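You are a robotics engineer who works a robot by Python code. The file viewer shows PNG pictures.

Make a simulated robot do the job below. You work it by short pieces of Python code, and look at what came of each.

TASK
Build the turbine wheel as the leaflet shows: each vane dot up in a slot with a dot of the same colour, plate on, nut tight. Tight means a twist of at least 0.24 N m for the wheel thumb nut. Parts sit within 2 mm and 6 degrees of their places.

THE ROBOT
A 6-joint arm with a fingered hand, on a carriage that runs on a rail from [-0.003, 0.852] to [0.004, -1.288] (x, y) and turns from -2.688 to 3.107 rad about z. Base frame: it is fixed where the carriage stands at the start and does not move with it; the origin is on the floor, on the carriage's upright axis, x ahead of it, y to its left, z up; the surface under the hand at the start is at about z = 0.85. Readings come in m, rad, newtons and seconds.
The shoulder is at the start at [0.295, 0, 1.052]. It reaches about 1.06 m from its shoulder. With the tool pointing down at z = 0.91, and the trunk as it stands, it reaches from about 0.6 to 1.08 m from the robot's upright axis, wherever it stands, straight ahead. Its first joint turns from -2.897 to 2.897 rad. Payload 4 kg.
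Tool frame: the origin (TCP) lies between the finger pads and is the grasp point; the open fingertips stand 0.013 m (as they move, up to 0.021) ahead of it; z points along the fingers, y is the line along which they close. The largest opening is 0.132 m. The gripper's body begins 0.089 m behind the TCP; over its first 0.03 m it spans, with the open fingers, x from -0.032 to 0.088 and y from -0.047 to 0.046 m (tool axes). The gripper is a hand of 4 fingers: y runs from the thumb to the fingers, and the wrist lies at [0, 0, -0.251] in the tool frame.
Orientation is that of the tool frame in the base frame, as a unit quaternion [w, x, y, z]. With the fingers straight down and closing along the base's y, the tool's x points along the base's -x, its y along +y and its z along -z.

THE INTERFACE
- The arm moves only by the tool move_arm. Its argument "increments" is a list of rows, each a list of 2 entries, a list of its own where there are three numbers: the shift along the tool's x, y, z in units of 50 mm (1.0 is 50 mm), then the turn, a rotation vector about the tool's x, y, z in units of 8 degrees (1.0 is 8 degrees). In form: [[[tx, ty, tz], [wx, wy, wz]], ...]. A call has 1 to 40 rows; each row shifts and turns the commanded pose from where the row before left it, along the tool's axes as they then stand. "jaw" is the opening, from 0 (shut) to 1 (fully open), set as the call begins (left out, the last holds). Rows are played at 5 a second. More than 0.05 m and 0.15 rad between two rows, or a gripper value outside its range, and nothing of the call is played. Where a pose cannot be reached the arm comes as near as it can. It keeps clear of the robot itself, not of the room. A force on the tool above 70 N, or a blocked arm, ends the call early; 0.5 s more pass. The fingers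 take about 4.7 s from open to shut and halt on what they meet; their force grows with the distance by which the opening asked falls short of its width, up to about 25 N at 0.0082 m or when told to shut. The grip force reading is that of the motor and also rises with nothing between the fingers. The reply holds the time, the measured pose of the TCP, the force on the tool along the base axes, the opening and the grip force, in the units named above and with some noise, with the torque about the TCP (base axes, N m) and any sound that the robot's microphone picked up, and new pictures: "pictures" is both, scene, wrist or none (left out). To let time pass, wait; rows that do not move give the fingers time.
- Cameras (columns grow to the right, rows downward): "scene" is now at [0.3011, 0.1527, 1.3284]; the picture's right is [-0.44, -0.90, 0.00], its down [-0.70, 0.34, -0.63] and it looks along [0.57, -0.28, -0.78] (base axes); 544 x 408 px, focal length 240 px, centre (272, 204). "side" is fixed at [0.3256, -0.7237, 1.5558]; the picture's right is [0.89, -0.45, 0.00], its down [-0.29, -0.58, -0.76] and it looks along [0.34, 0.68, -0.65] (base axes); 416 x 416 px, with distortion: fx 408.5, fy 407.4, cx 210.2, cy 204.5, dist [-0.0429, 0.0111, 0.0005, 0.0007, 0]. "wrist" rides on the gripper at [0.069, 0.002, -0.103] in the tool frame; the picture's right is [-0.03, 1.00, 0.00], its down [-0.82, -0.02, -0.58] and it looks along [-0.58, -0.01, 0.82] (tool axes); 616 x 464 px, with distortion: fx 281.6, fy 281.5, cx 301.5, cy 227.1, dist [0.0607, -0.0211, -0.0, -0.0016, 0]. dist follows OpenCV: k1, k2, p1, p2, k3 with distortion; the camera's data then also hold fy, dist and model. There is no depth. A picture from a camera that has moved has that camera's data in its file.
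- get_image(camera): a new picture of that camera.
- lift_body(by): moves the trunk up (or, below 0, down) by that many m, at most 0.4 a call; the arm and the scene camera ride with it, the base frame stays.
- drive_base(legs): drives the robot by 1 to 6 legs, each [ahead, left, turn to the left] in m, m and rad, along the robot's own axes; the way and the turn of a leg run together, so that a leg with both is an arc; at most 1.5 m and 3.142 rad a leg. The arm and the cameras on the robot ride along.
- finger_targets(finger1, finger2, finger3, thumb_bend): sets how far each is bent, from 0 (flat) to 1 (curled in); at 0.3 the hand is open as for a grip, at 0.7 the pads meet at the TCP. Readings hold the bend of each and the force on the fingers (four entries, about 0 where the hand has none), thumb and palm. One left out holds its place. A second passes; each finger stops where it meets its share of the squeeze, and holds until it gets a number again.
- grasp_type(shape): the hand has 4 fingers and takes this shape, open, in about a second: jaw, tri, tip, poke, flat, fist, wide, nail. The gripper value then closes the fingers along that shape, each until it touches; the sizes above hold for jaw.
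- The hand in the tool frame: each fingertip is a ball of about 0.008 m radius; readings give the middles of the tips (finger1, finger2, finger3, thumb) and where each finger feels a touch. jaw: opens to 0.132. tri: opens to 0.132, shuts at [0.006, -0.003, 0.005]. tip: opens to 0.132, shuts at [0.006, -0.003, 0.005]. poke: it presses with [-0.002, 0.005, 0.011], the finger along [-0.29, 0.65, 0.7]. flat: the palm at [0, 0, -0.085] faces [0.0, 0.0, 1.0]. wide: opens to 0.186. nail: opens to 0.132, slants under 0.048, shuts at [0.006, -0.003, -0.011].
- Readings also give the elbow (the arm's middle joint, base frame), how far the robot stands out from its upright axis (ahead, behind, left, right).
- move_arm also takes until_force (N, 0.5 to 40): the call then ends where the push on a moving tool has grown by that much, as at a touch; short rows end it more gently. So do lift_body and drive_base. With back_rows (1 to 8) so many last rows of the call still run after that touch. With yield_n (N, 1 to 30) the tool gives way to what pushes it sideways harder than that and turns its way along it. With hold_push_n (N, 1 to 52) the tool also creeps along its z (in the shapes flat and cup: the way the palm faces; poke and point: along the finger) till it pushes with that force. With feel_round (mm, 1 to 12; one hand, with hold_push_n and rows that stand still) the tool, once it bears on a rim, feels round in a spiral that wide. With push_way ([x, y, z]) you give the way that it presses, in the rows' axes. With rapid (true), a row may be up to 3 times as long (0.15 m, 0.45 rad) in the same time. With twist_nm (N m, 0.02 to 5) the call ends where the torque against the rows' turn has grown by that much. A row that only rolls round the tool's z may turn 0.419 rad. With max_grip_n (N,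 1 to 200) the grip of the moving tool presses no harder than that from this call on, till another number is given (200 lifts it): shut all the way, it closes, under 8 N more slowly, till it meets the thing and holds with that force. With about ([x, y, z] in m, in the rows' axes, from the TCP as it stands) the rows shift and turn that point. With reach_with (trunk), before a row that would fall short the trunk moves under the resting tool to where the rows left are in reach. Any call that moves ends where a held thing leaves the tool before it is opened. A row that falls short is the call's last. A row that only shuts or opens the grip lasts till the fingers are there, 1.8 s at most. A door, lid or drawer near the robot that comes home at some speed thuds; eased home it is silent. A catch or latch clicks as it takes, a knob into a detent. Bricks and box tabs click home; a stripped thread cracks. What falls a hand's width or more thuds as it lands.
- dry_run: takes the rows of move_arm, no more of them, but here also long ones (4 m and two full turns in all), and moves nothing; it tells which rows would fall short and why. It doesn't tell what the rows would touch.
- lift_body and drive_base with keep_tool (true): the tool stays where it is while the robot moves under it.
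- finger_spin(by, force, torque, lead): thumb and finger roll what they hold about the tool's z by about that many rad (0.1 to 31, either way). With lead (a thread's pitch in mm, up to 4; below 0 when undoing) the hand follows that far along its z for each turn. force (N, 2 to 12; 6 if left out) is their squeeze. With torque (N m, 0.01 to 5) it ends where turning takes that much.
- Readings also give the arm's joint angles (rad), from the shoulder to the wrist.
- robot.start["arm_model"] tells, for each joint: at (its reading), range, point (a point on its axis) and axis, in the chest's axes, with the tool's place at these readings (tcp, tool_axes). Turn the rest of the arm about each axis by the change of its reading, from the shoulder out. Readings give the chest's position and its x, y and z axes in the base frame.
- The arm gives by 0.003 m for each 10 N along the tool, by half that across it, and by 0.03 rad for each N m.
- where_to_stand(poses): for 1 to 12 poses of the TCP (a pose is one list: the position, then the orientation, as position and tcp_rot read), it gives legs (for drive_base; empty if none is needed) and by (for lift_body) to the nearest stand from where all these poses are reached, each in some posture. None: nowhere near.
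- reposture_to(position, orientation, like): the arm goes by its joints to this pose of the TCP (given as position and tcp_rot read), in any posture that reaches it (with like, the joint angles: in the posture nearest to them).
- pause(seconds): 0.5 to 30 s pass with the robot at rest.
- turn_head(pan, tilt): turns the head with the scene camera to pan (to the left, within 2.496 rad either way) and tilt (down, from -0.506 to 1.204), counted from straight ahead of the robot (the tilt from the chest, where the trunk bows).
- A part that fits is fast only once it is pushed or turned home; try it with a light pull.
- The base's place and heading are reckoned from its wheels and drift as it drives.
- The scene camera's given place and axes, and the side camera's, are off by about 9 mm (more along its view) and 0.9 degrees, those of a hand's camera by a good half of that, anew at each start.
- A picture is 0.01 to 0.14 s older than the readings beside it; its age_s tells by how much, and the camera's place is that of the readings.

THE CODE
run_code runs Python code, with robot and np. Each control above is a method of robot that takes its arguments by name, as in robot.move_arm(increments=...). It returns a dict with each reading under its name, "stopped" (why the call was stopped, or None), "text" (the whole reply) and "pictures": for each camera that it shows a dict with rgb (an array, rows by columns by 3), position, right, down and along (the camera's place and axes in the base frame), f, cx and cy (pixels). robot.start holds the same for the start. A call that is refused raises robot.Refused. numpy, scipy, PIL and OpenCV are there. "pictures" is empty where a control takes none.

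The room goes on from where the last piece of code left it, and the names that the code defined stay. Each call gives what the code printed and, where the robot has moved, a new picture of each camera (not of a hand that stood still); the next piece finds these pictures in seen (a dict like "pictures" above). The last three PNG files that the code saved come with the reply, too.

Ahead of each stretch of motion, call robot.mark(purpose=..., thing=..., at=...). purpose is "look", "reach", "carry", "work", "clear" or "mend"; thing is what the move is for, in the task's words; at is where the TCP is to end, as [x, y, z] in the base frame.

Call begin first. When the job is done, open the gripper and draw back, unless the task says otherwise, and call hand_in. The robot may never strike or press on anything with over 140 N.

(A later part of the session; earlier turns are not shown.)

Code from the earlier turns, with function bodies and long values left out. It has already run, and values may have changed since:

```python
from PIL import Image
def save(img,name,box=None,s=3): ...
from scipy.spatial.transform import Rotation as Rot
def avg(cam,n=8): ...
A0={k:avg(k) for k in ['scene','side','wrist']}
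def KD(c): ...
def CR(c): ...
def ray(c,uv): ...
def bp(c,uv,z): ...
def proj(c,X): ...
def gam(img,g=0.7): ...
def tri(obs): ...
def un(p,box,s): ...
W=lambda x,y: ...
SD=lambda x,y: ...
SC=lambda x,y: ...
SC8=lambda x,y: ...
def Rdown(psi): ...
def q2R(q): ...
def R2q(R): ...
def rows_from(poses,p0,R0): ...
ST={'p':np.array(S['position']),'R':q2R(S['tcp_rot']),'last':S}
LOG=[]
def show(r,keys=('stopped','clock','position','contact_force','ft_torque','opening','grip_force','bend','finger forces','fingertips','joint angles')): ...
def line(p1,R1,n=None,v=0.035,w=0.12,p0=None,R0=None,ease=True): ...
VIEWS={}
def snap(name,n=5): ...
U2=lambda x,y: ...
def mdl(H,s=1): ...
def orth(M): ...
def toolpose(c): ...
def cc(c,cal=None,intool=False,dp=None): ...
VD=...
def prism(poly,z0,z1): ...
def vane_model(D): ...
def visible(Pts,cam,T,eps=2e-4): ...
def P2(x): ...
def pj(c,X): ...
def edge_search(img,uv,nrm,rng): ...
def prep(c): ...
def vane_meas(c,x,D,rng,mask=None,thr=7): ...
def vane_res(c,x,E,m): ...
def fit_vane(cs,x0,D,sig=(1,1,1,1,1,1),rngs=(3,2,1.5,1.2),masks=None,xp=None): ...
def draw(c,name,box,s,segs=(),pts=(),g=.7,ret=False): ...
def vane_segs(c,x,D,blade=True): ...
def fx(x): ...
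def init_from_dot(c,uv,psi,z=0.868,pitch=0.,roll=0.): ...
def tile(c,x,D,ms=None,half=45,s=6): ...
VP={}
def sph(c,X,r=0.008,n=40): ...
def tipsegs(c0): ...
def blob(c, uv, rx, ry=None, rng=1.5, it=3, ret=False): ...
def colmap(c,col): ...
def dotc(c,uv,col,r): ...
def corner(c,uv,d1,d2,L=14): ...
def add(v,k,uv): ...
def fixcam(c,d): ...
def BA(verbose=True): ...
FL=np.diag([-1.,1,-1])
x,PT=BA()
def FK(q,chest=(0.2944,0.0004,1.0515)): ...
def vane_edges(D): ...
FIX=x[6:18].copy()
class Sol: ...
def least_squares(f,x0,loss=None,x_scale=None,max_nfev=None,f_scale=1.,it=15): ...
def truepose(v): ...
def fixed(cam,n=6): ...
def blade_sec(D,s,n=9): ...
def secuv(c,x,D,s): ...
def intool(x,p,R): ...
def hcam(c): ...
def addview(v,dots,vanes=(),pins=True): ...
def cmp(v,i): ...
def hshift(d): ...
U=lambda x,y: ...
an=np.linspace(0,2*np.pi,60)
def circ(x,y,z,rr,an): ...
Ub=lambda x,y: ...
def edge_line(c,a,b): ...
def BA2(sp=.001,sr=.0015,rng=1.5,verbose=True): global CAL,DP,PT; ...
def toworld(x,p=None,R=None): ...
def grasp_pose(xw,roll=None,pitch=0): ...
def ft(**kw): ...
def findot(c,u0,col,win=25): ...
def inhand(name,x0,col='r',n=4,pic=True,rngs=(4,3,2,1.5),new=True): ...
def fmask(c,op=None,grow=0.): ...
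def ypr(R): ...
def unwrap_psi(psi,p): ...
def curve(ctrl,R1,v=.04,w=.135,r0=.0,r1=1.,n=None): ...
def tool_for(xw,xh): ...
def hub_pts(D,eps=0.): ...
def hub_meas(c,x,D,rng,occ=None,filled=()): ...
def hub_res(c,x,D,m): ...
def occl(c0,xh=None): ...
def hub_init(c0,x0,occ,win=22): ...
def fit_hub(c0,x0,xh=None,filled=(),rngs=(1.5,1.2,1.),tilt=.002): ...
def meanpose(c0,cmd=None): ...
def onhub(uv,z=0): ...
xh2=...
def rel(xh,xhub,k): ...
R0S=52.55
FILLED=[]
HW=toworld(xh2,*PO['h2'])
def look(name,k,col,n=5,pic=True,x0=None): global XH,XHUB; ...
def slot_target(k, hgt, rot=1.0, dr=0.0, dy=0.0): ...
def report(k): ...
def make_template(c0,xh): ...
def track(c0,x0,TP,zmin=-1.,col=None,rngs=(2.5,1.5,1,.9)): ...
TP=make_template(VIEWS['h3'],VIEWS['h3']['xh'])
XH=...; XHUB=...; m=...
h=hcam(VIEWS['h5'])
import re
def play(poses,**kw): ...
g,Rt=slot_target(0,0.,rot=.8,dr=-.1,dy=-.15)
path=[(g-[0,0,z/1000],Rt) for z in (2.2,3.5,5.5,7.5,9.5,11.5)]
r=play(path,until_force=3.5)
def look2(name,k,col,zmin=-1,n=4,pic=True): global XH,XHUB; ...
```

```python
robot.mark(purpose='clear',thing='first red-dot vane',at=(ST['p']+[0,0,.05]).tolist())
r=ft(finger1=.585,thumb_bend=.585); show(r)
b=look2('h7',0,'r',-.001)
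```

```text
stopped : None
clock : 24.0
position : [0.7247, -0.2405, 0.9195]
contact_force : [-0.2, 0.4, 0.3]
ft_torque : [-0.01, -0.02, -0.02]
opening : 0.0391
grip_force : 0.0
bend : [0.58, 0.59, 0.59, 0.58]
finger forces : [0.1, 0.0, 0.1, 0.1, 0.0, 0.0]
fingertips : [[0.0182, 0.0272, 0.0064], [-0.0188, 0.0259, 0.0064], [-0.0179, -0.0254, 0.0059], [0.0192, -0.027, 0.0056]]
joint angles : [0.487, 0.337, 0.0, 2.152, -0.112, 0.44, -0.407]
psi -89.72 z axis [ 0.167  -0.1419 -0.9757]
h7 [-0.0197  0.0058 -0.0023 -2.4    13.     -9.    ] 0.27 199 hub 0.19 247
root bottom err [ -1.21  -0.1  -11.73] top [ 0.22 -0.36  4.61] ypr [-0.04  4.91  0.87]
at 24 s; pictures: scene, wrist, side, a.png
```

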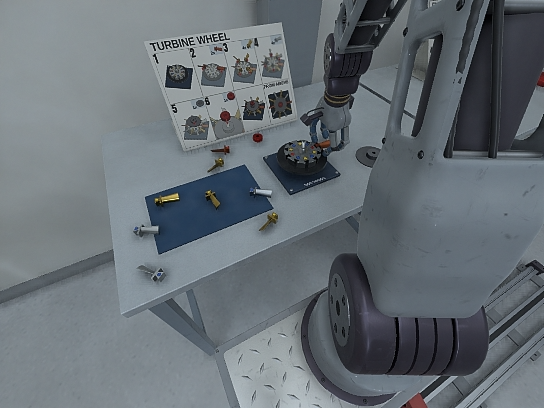

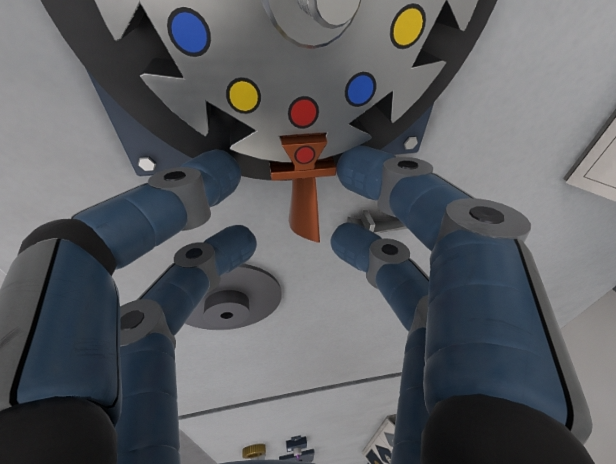

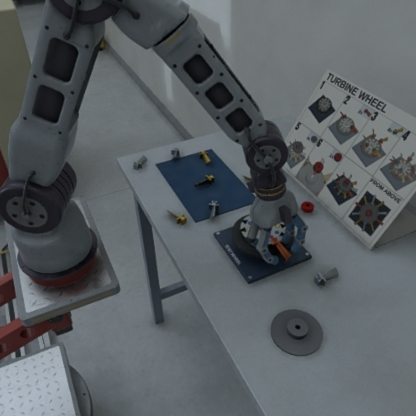

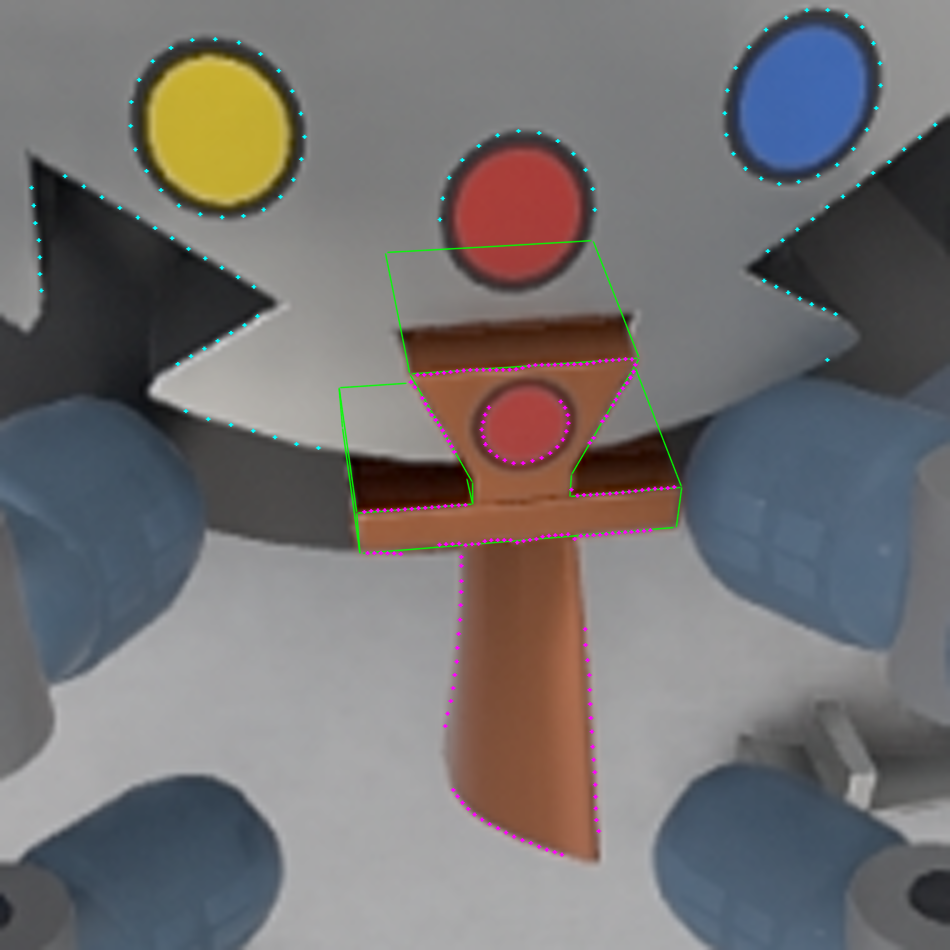

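```python
def slotframe(k):
    p,R=P2(XHUB); return ST['p']+ST['R']@FL@p,ST['R']@FL@R@Rot.from_euler('z',36*k,degrees=True).as_matrix()
def press(k,thing,Rt=None,fi=3,F=7,xr=-8.):
    ps,Rs=slotframe(k); a,A=rel(XH,XHUB,k); top=(a+A@[-.0115,0,0])[2]; Rt=ST['R'] if Rt is None else Rt
    t=ST['last']['fingertips'][fi]; tip=np.array([.018*np.sign(t[0]),t[1],.0056]); at=lambda x,z:ps+Rs@[x,0,z+.008]-Rt@tip
    x0=(a+A@[xr/1000-.0007,0,0])[0]; x1=(R0S+xr-.7)/1000
    robot.mark(purpose='work',thing=thing,at=at(x1,0).tolist())
    g=at(x0,top+.002); p=ST['p']; zt=g[2]+.005
    r=play(curve([[p[0],p[1],zt],[g[0],g[1],zt],g],Rt,v=.016,r0=.2,n=5)); print(r['contact_force'],r['finger forces'])
    n=max(3,int(np.ceil((top+.005)/.004))); r=play([(at(x0+(x1-x0)*min(1,2*(i+1)/n),z),Rt) for i,z in enumerate(np.linspace(top+.002,-.003,n+1)[1:])],until_force=F); show(r,('clock','position','contact_force','finger forces','fingertips','touch'))
    return r
r=press(0,'first red-dot vane')
c0=snap('h8'); prep(c0); XHUB,mh,rms=fit_hub(c0,intool(HW,*meanpose(c0,ST['p'])),None,[0]); p,R=P2(XHUB); print(rms,'thumb centre in hub frame',1000*R.T@(FL@r['fingertips'][3]-p))
draw(c0,'a.png',(130,70,330,270),5)
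```

```text
[-0.1, 0.8, -0.4] [0.0, 0.0, 0.0, 0.0, 0.2, 0.0]
>> stopped in row 3: the force on the tool changed by as much as was asked; the commanded pose now lies on the row's line, as far along as the tool got
clock : 26.8
position : [0.7566, -0.2274, 0.9353]
contact_force : [0.5, -0.5, 4.7]
finger forces : [0.0, 0.0, 0.1, 0.0, 5.0, 0.1]
fingertips : [[0.0182, 0.0277, 0.0052], [-0.0188, 0.0259, 0.0064], [-0.0179, -0.0254, 0.0059], [0.0186, -0.0277, 0.0062]]
touch : [None, None, None, [0.0224, -0.0305, 0.0146]]
psi -89.7 z axis [ 0.1629 -0.1406 -0.9766]
0.18149236180561473 thumb centre in hub frame [42.703  -0.4376 10.9683]
at 27 s; pictures: scene, wrist, side, a.png
```

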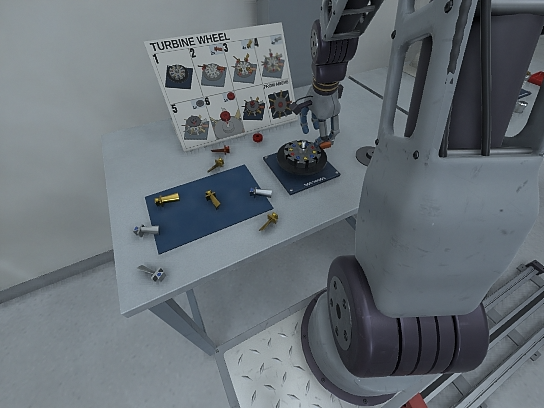

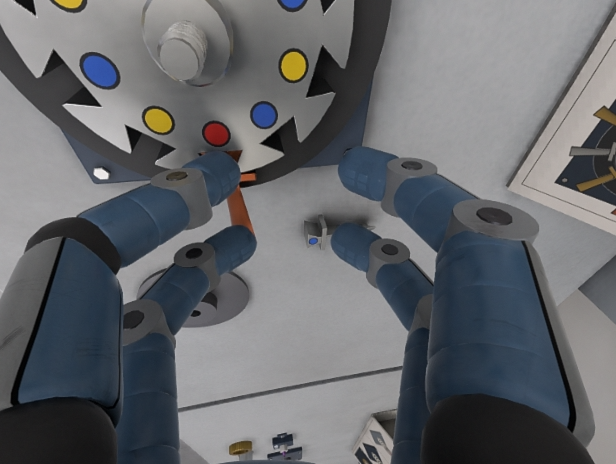

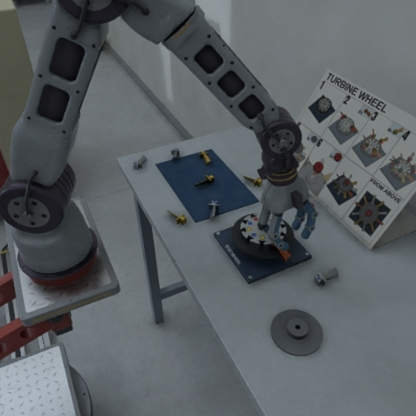

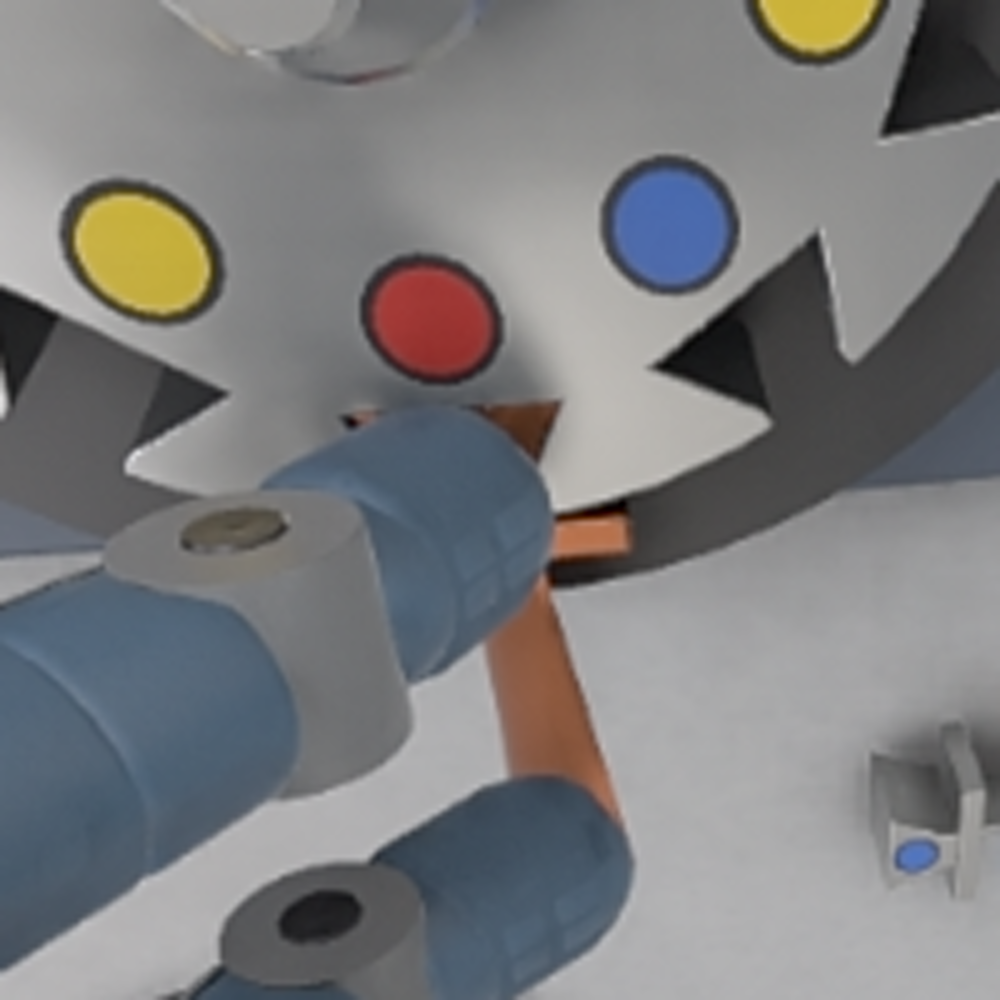

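```python
def seated(k,xhub,dz=0):
    p,R=P2(xhub); R=R@Rot.from_euler('z',36*k,degrees=True).as_matrix(); return np.r_[p+R@[R0S/1000,0,dz],Rot.from_matrix(R).as_euler('ZYX')]
h=hcam(c0); print('touch in hub',1000*R.T@(FL@r['touch'][3]-p)); print(fx(toworld(XHUB,*meanpose(c0,ST['p']))))
for v in('h2','h3','h4','h5','h6','h7'): print(v,fx(toworld(VIEWS[v].get('xhub',xh2),*meanpose(VIEWS[v]))))
xs=seated(0,XHUB)
circs=lambda rr,z:(pj(h,np.c_[rr*np.cos(an),rr*np.sin(an),np.full(len(an),z)]@R.T+p),(0,255,255))
draw(h,'a.png',(180,125,280,245),8,vane_segs(h,xs,VD))
draw(h,'b.png',(130,0,250,100),9,[circs(.012,0),circs(.012,.011),circs(.0041,.011),circs(.0041,.033)])
# the last blue vane, seen in passing
pw,Rw=meanpose(c0,ST['p']); x0=init_from_dot(h,(313,240.5),0); xw0=np.r_[PT['b4']+[.007,0,0],0.03,0,0]; x0=intool(xw0,pw,Rw); d=P2(x0)[0]+P2(x0)[1]@[-.007,0,0]; x0[:3]+=bp(h,(313,240.5),d[2])-d
x,ms,inf=fit_vane([h],x0,VD,sig=(1,1,.001,1,.02,.02),masks=[fmask(c0)]); VP['b4']=toworld(x,pw,Rw); print(fx(VP['b4']),inf)
```

```text
touch in hub [40.1852 -1.8406  1.7741]
[  0.7301  -0.1685   0.9091 -89.9     -0.1     -0.    ]
h2 [  0.7301  -0.1684   0.9104 -89.9      0.      -0.    ]
h3 [  0.7307  -0.1683   0.9107 -89.8      0.       0.    ]
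h4 [  0.7308  -0.1685   0.9105 -89.8     -0.      -0.    ]
h5 [  0.7304  -0.1683   0.9101 -89.8      0.      -0.1   ]
h6 [  0.7306  -0.168    0.9103 -89.8     -0.      -0.    ]
h7 [  0.7306  -0.168    0.9108 -89.8      0.      -0.    ]
[ 0.7888 -0.3152  0.866  -0.6     0.3    -0.3   ] {'n': 89, 'rms': np.float64(0.2358223469300866), 'sd': array([0.5471, 0.0694, 0.7347, 0.3618, 0.3668, 0.5007])}
at 27 s; pictures: a.png, b.png
```

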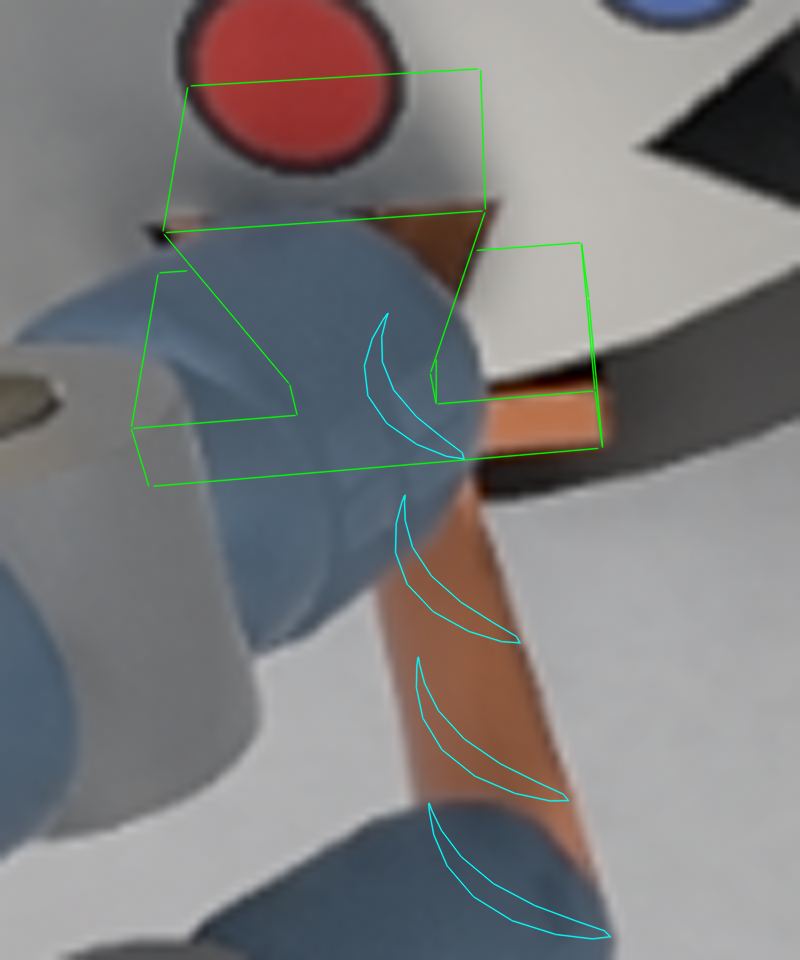

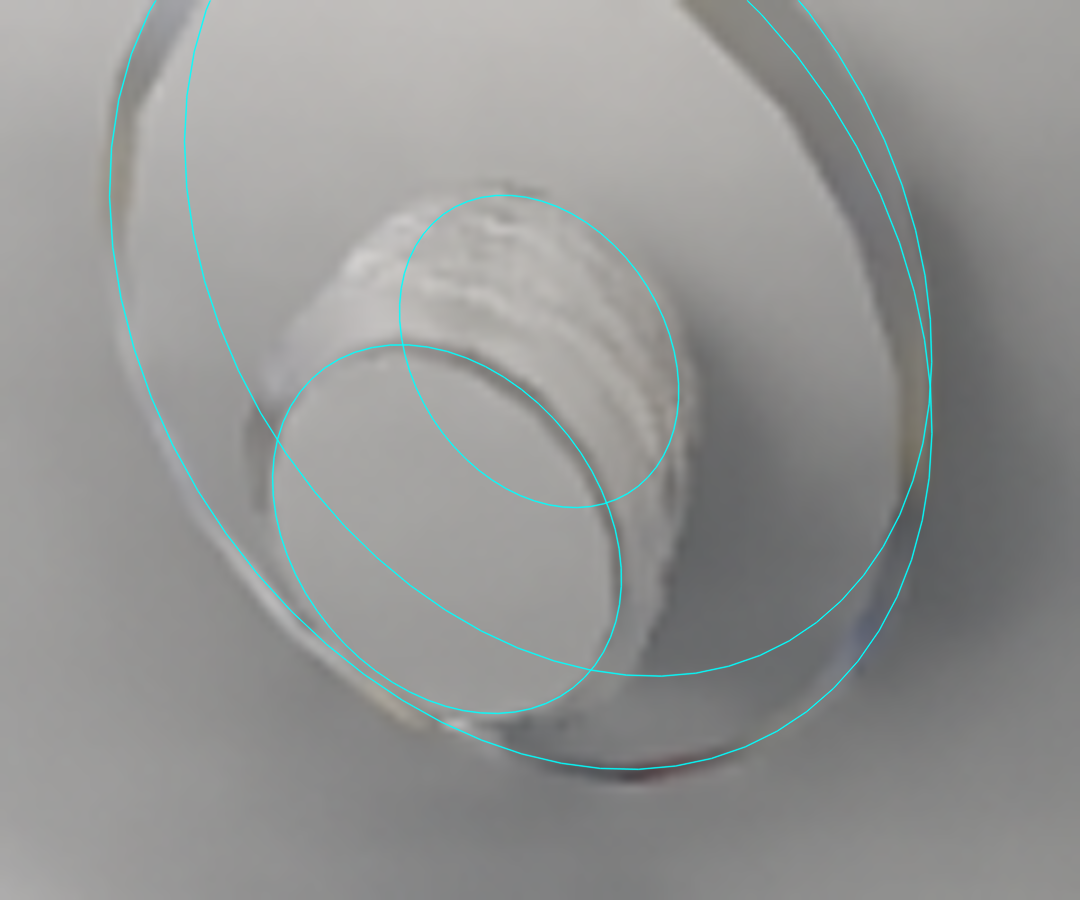

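```python
FILLED=[0]; HW=np.array([0.7305,-0.1682,0.9104,np.radians(-89.85),0,0])
sdc,scc=fixcam(A0['side'],FIX[:6]),fixcam(A0['scene'],FIX[6:])
print('leaflet',tri([(sdc,SD(775,152)[1]),(scc,SC(257,562)[1])])[0],tri([(sdc,un((372,53),(266,60),6)),(scc,(143.5,41))])[0],tri([(sdc,un((632,1140),(266,60),6)),(scc,SC(711,440)[1])])[0])
def check(path):
    r=robot.dry_run(increments=rows_from(path,ST['p'],ST['R'])); ok=r['text'].startswith('every row'); 
    if not ok: print(r['text'])
    return ok
xw=VP['r2'].copy(); xw[4:]=0
g,Rt=grasp_pose(xw); p=ST['p']
path=curve([p+[0,0,.075],[.80,-.13,1.01],[g[0],g[1],.99],g+[0,0,.022]],Rt,r0=.05,r1=.92,w=.148); print(len(path))
if check(path):
    robot.mark(purpose='reach',thing='second red-dot vane',at=g.tolist())
    r=play(path,jaw=.27); show(r)
    XH,e=inhand('r2a',intool(xw,ST['p'],ST['R']))
```

```text
leaflet [0.9609 0.1251 0.8522] [1.1053 0.1251 1.1141] [ 0.9586 -0.2931  0.8489]
26
stopped : None
clock : 32.5
position : [0.9061, 0.0281, 0.8947]
contact_force : [0.2, -0.9, -0.7]
ft_torque : [0.0, 0.02, -0.01]
opening : 0.0353
grip_force : 0.1
bend : [0.59, 0.59, 0.59, 0.59]
finger forces : [0.1, 0.0, 0.1, 0.0, 0.0, 0.0]
fingertips : [[0.0185, 0.0258, 0.0046], [-0.0188, 0.0259, 0.0064], [-0.0179, -0.0254, 0.0059], [0.0181, -0.0259, 0.0045]]
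joint angles : [-0.044, 0.681, 0.0, 1.592, 0.002, 0.867, -2.74]
psi 69.38 z axis [ 0.0016  0.0011 -1.    ]
numpy/_core/fromnumeric.py:3860: RuntimeWarning: Mean of empty slice.
  return _methods._mean(a, axis=axis, dtype=dtype,
numpy/_core/_methods.py:144: RuntimeWarning: invalid value encountered in scalar divide
  ret = ret.dtype.type(ret / rcount)
in hand [-0.0199  0.     -0.024   0.      0.      0.    ] n 0 rms nan grip pt [ -0.   0. -22.]
at 32 s; pictures: scene, wrist, side, a.png
```

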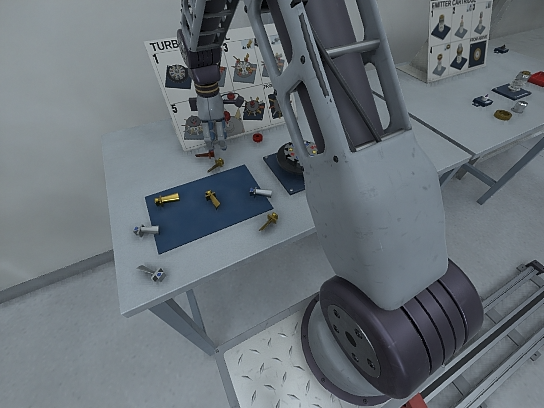

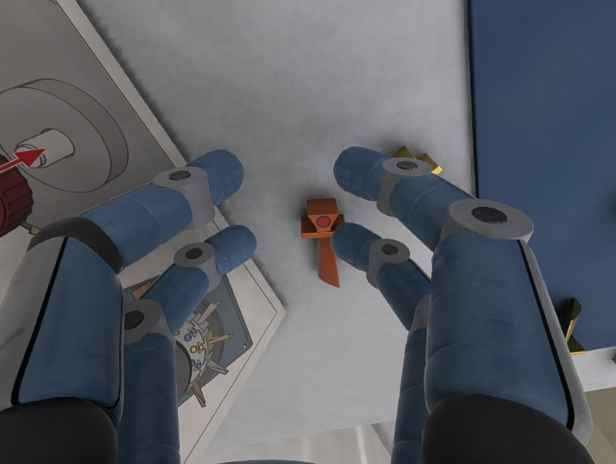

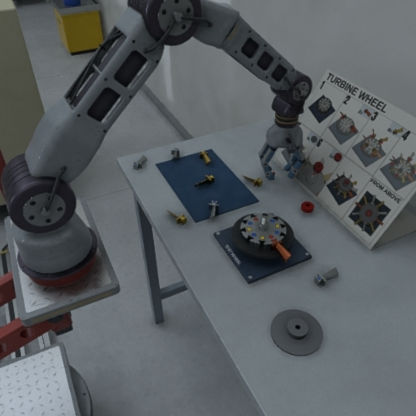

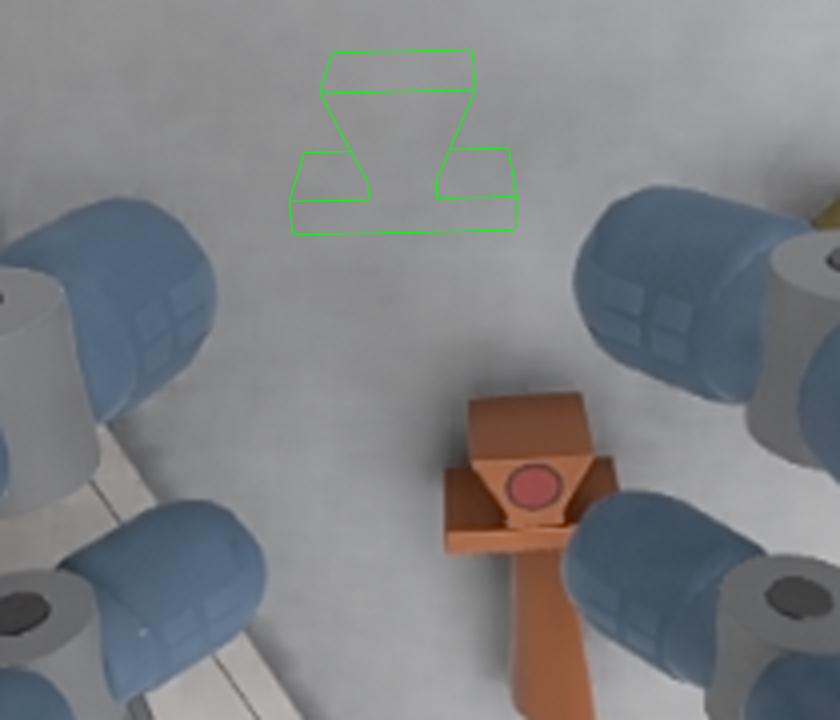

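```python
print(r['text'])
c0=snap('r2a',5); h=hcam(c0); x0=XH.copy(); d=P2(x0)[0]+[-.007,0,0]; x0[:3]+=bp(h,(323,221),d[2])-d
XH,e=inhand('r2a',x0,col=None,new=False,pic=False); xw=toworld(XH); print(fx(xw),fx(VP['r2']))
draw(h,'a.png',(260,130,460,310),4,vane_segs(h,XH,VD))
a=fixed('scene');b=fixed('side')
Image.fromarray(np.vstack([np.hstack([draw(A0['scene'],None,(120,110,400,290),3,ret=True),draw(a,None,(120,110,400,290),3,ret=True)]),np.hstack([draw(A0['side'],None,(110,130,390,360),3,ret=True),draw(b,None,(110,130,390,360),3,ret=True)])])).save('b.png')
```

```text
clock: 32.5
position: [0.9061, 0.0281, 0.8947]
tcp_rot: [0.001, -0.569, 0.822, 0.0]
contact_force: [0.2, -0.9, -0.7]
ft_torque: [0.0, 0.02, -0.01]
opening: 0.0353
grip_force: 0.1
shape: tip
bend: [0.59, 0.59, 0.59, 0.59]
finger forces: [0.1, 0.0, 0.1, 0.0, 0.0, 0.0]
fingertips: [[0.0185, 0.0258, 0.0046], [-0.0188, 0.0259, 0.0064], [-0.0179, -0.0254, 0.0059], [0.0181, -0.0259, 0.0045]]
joint angles: [-0.044, 0.681, 0.0, 1.592, 0.002, 0.867, -2.74]
elbow: [0.5918, 0.0122, 1.3538]
joints allow a turn about the tool's z of: [5.76, -0.175]
trunk travel left (down, up): [-0.368, 0.261]
robot x, y, heading: [0.0011, -0.0011, 0.001]
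stands out: [0.975, 0.3, 1.082, 1.519]
chest position: [0.2944, 0.0004, 1.0515]
chest axes: [[1.0, 0.0, 0.0], [0.0, 1.0, 0.0], [0.0, 0.0, 1.0]]
head pan, tilt: [-0.457, 0.887]
in hand [ 0.0281  0.016  -0.0273  2.9    -0.1     0.    ] n 140 rms 0.2 grip pt [ 48.    16.12 -25.26]
[ 0.9004  0.0592  0.8632 72.4    -0.1     0.    ] [ 0.8986  0.0086  0.8664 69.5     0.1    -0.1   ]
at 32 s; pictures: a.png, b.png
```

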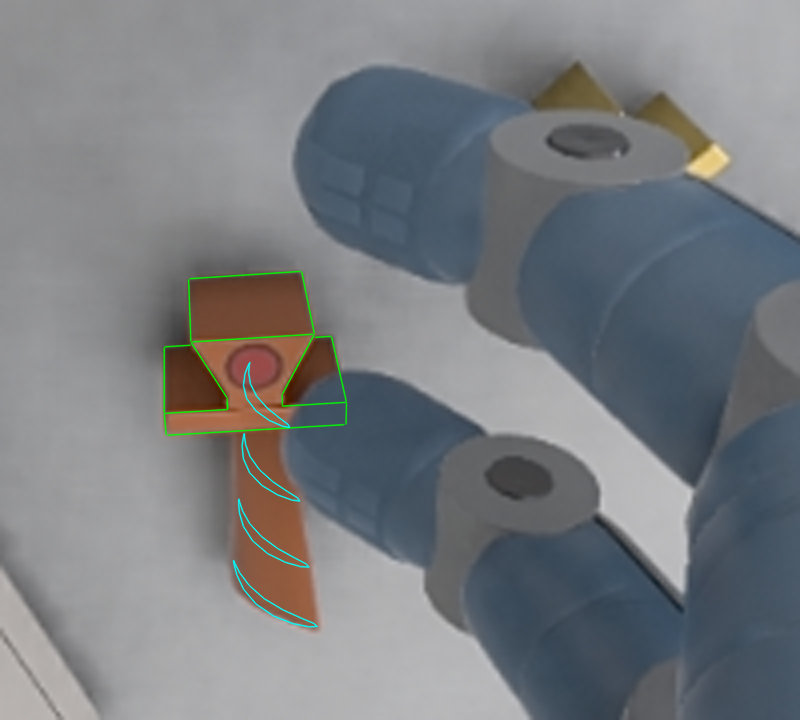

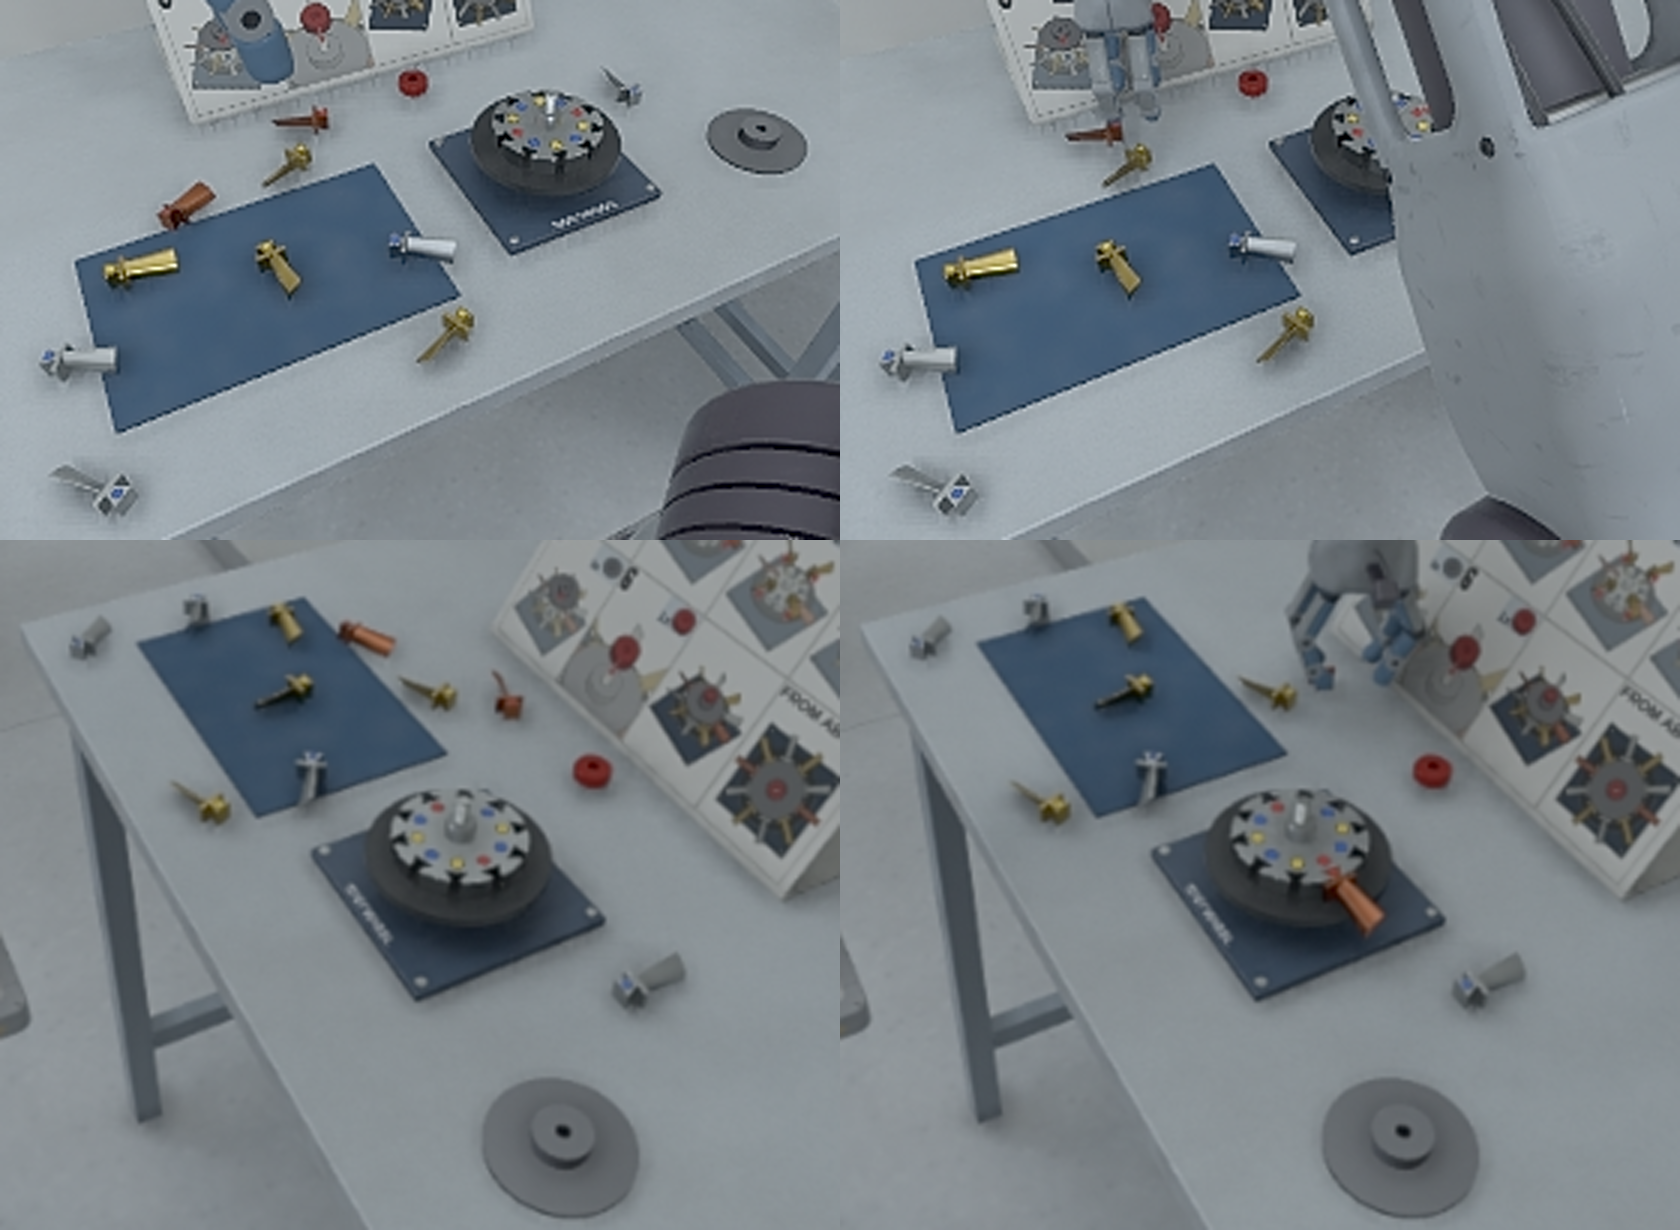

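```python
x0=XH.copy(); d=P2(x0)[0]+P2(x0)[1]@[-.007,0,0]; x0[:3]+=bp(h,pj(h,d)[0],-.0247)-d
x,ms,inf=fit_vane([h],x0,VD,sig=(1,1,.00003,1,.002,.002),rngs=(1.5,1.2),masks=[fmask(c0)]); xw=toworld(x); xw[4:]=0; print(fx(xw))
g,Rt=grasp_pose(xw)
robot.mark(purpose='reach',thing='second red-dot vane',at=g.tolist())
path=curve([g+[0,0,.024],g+[0,0,.014],g+[0,0,.004]],Rt,v=.018,r1=.7); print(len(path))
r=play(path); XH,e=inhand('r2b',intool(xw,ST['p'],ST['R']))
```

```text
[ 0.9     0.0576  0.8657 72.2     0.      0.    ]
5
in hand [-0.0173  0.0005 -0.0093  0.4     0.2    -0.1   ] n 234 rms 0.31 grip pt [ 2.57  0.55 -7.34]
at 34 s; pictures: scene, wrist, side, a.png
```

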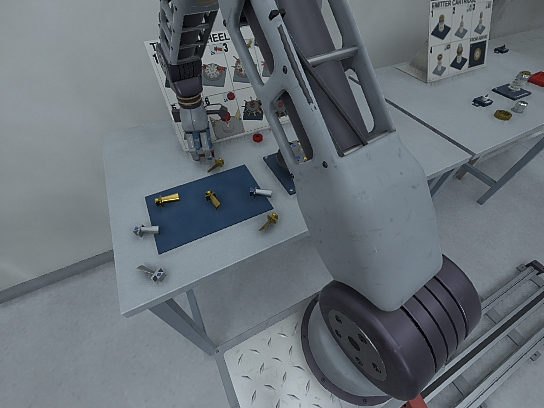

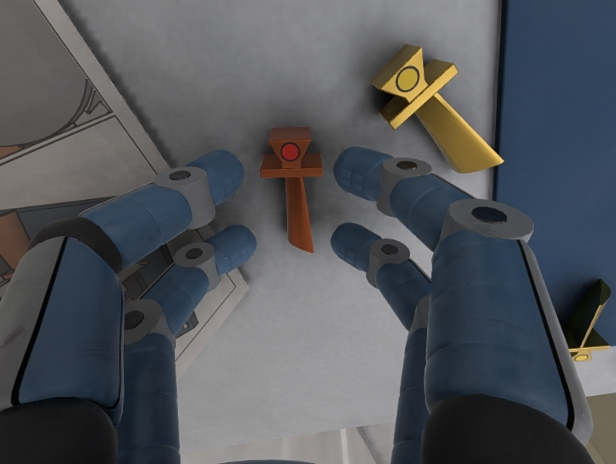

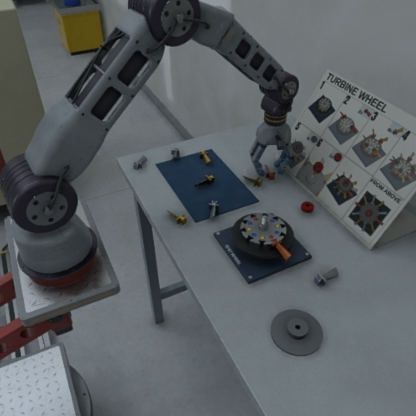

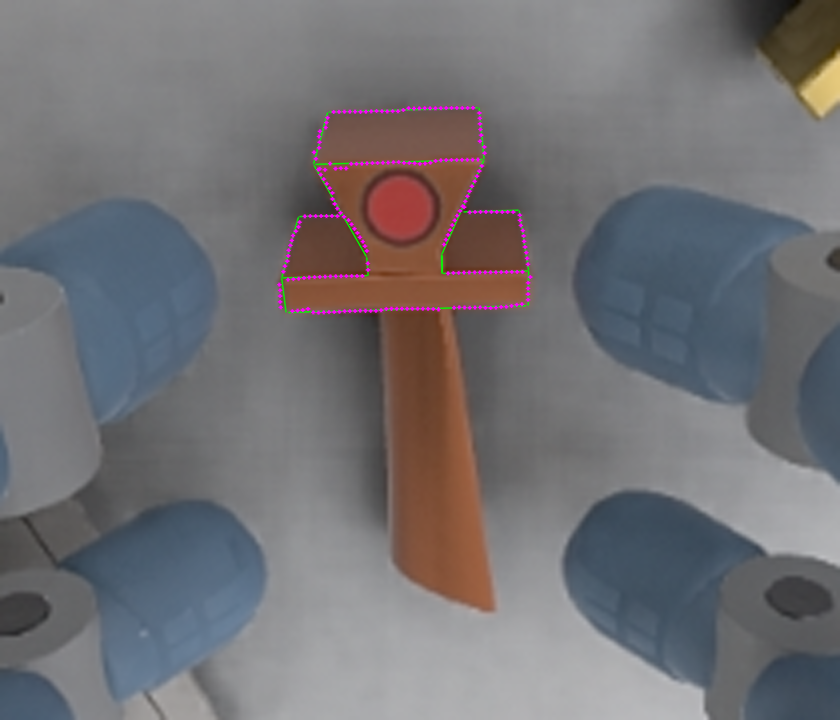

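```python
print(meanpose(VIEWS['r2a'])[0]-LOG[-2][0],meanpose(VIEWS['r2b'])[0]-ST['p'])
ST['p']=ST['p']+.5*(meanpose(VIEWS['r2a'])[0]-LOG[-2][0]+meanpose(VIEWS['r2b'])[0]-ST['p'])
c0=VIEWS['r2b'];h=hcam(c0)
def refit(k,v,col=None):
    c0=VIEWS[v];h=hcam(c0); pw,Rw=meanpose(c0); x0=intool(VP[k],pw,Rw); d=P2(x0)[0]+P2(x0)[1]@[-.007,0,0]
    x,ms,inf=fit_vane([h],x0,VD,rngs=(5,4,3,2,1.5),masks=[fmask(c0)]); print(k,fx(toworld(x,pw,Rw)),fx(VP[k]),inf['n'],round(inf['rms'],2)); return toworld(x,pw,Rw),tile(h,x,VD,ms[0],half=60,s=5)
_,im=refit('y4','r2b'); Image.fromarray(im).save('b.png')
xw=toworld(XH); xw[4:]=0; print(fx(xw)); g,Rt=grasp_pose(xw)
r=play([(g+[0,0,.003],Rt),(g,Rt)]); XH,e=inhand('r2c',intool(xw,ST['p'],ST['R']))
if abs(e[0])<.9 and abs(e[1])<1.5 and abs(e[2])<1.2:
    r=ft(finger1=.66,thumb_bend=.635); show(r); XH,e=inhand('r2d',XH)
```

```text
[ 0.0003 -0.      0.0031] [ 0.0004 -0.0006  0.0031]
y4 [  0.8487   0.0493   0.8641 117.6      0.8      0.    ] [  0.8489   0.0478   0.8662 117.6      1.4     -0.4   ] 295 0.48
[ 0.9006  0.0599  0.8654 72.7     0.      0.    ]
in hand [-0.0204 -0.0003 -0.0032 -0.1     1.2     0.4   ] n 252 rms 0.42 grip pt [-0.57 -0.31 -1.23]
at 35 s; pictures: scene, wrist, side, b.png, a.png
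```

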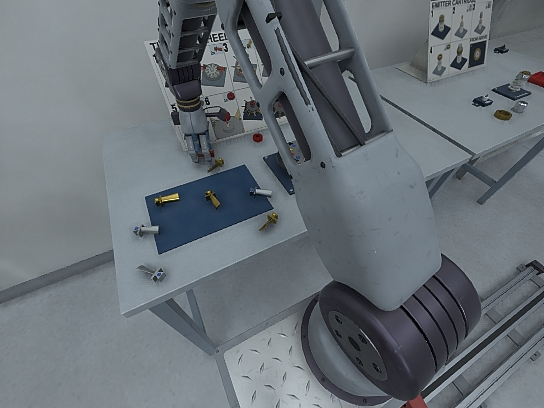

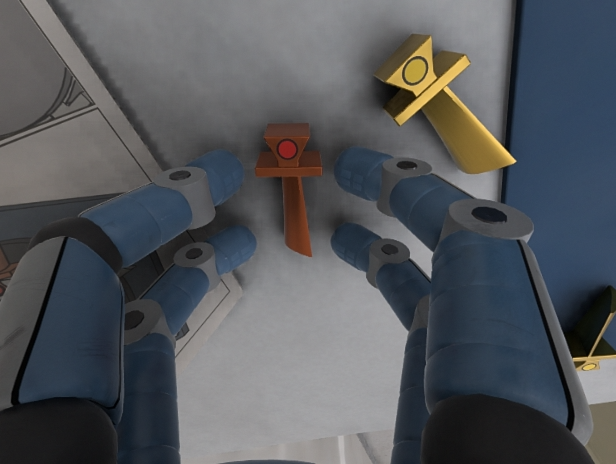

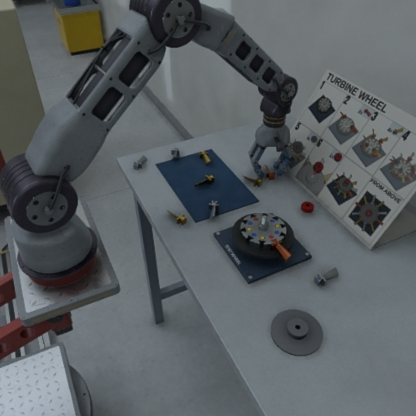

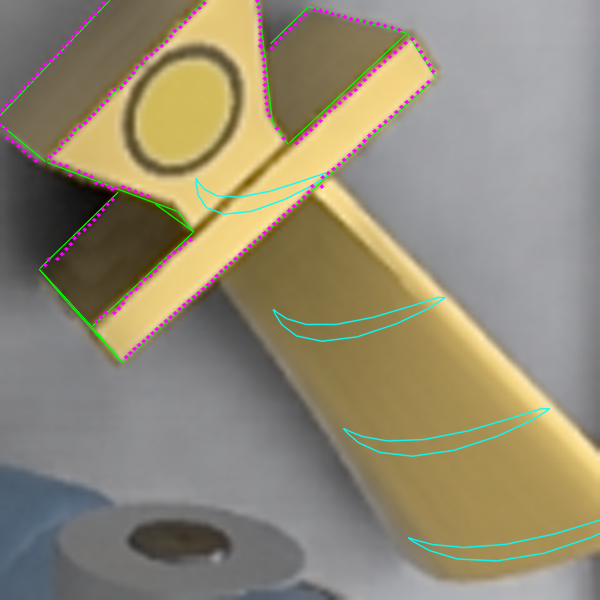

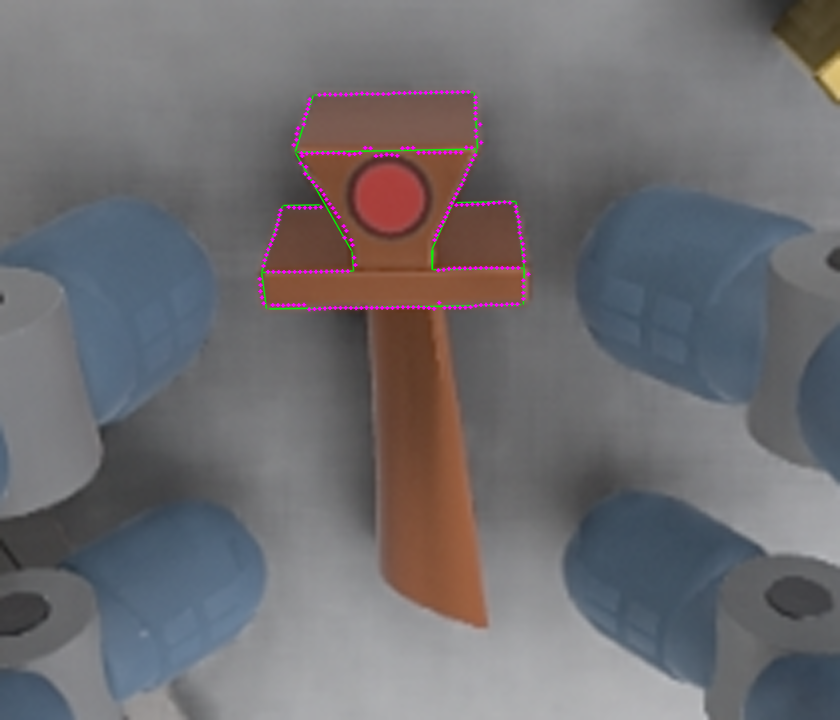

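```python
r=ft(finger1=.66,thumb_bend=.635); show(r); print(r['touch']); XH,e=inhand('r2d',XH)
```

```text
stopped : None
clock : 36.0
position : [0.9072, 0.0788, 0.8685]
contact_force : [0.6, 1.0, 0.5]
ft_torque : [0.01, 0.01, -0.02]
opening : 0.0219
grip_force : 7.4
bend : [0.65, 0.59, 0.59, 0.63]
finger forces : [7.4, 0.0, 0.0, 0.0, 7.7, 0.0]
fingertips : [[0.0182, 0.0153, 0.0054], [-0.0188, 0.0259, 0.0064], [-0.0179, -0.0254, 0.0059], [0.0178, -0.0212, 0.0062]]
joint angles : [-0.129, 0.726, 0.0, 1.583, -0.002, 0.831, -2.707]
psi 72.59 z axis [ 0.0012 -0.0016 -1.    ]
[[0.0179, 0.0094, 0.0056], None, None, [0.0187, -0.0162, 0.0061]]
in hand [-0.0193 -0.0034 -0.0049  0.5     1.7    -0.    ] n 196 rms 0.38 grip pt [ 0.52 -3.43 -2.94]
at 36 s; pictures: scene, wrist, side, a.png
```

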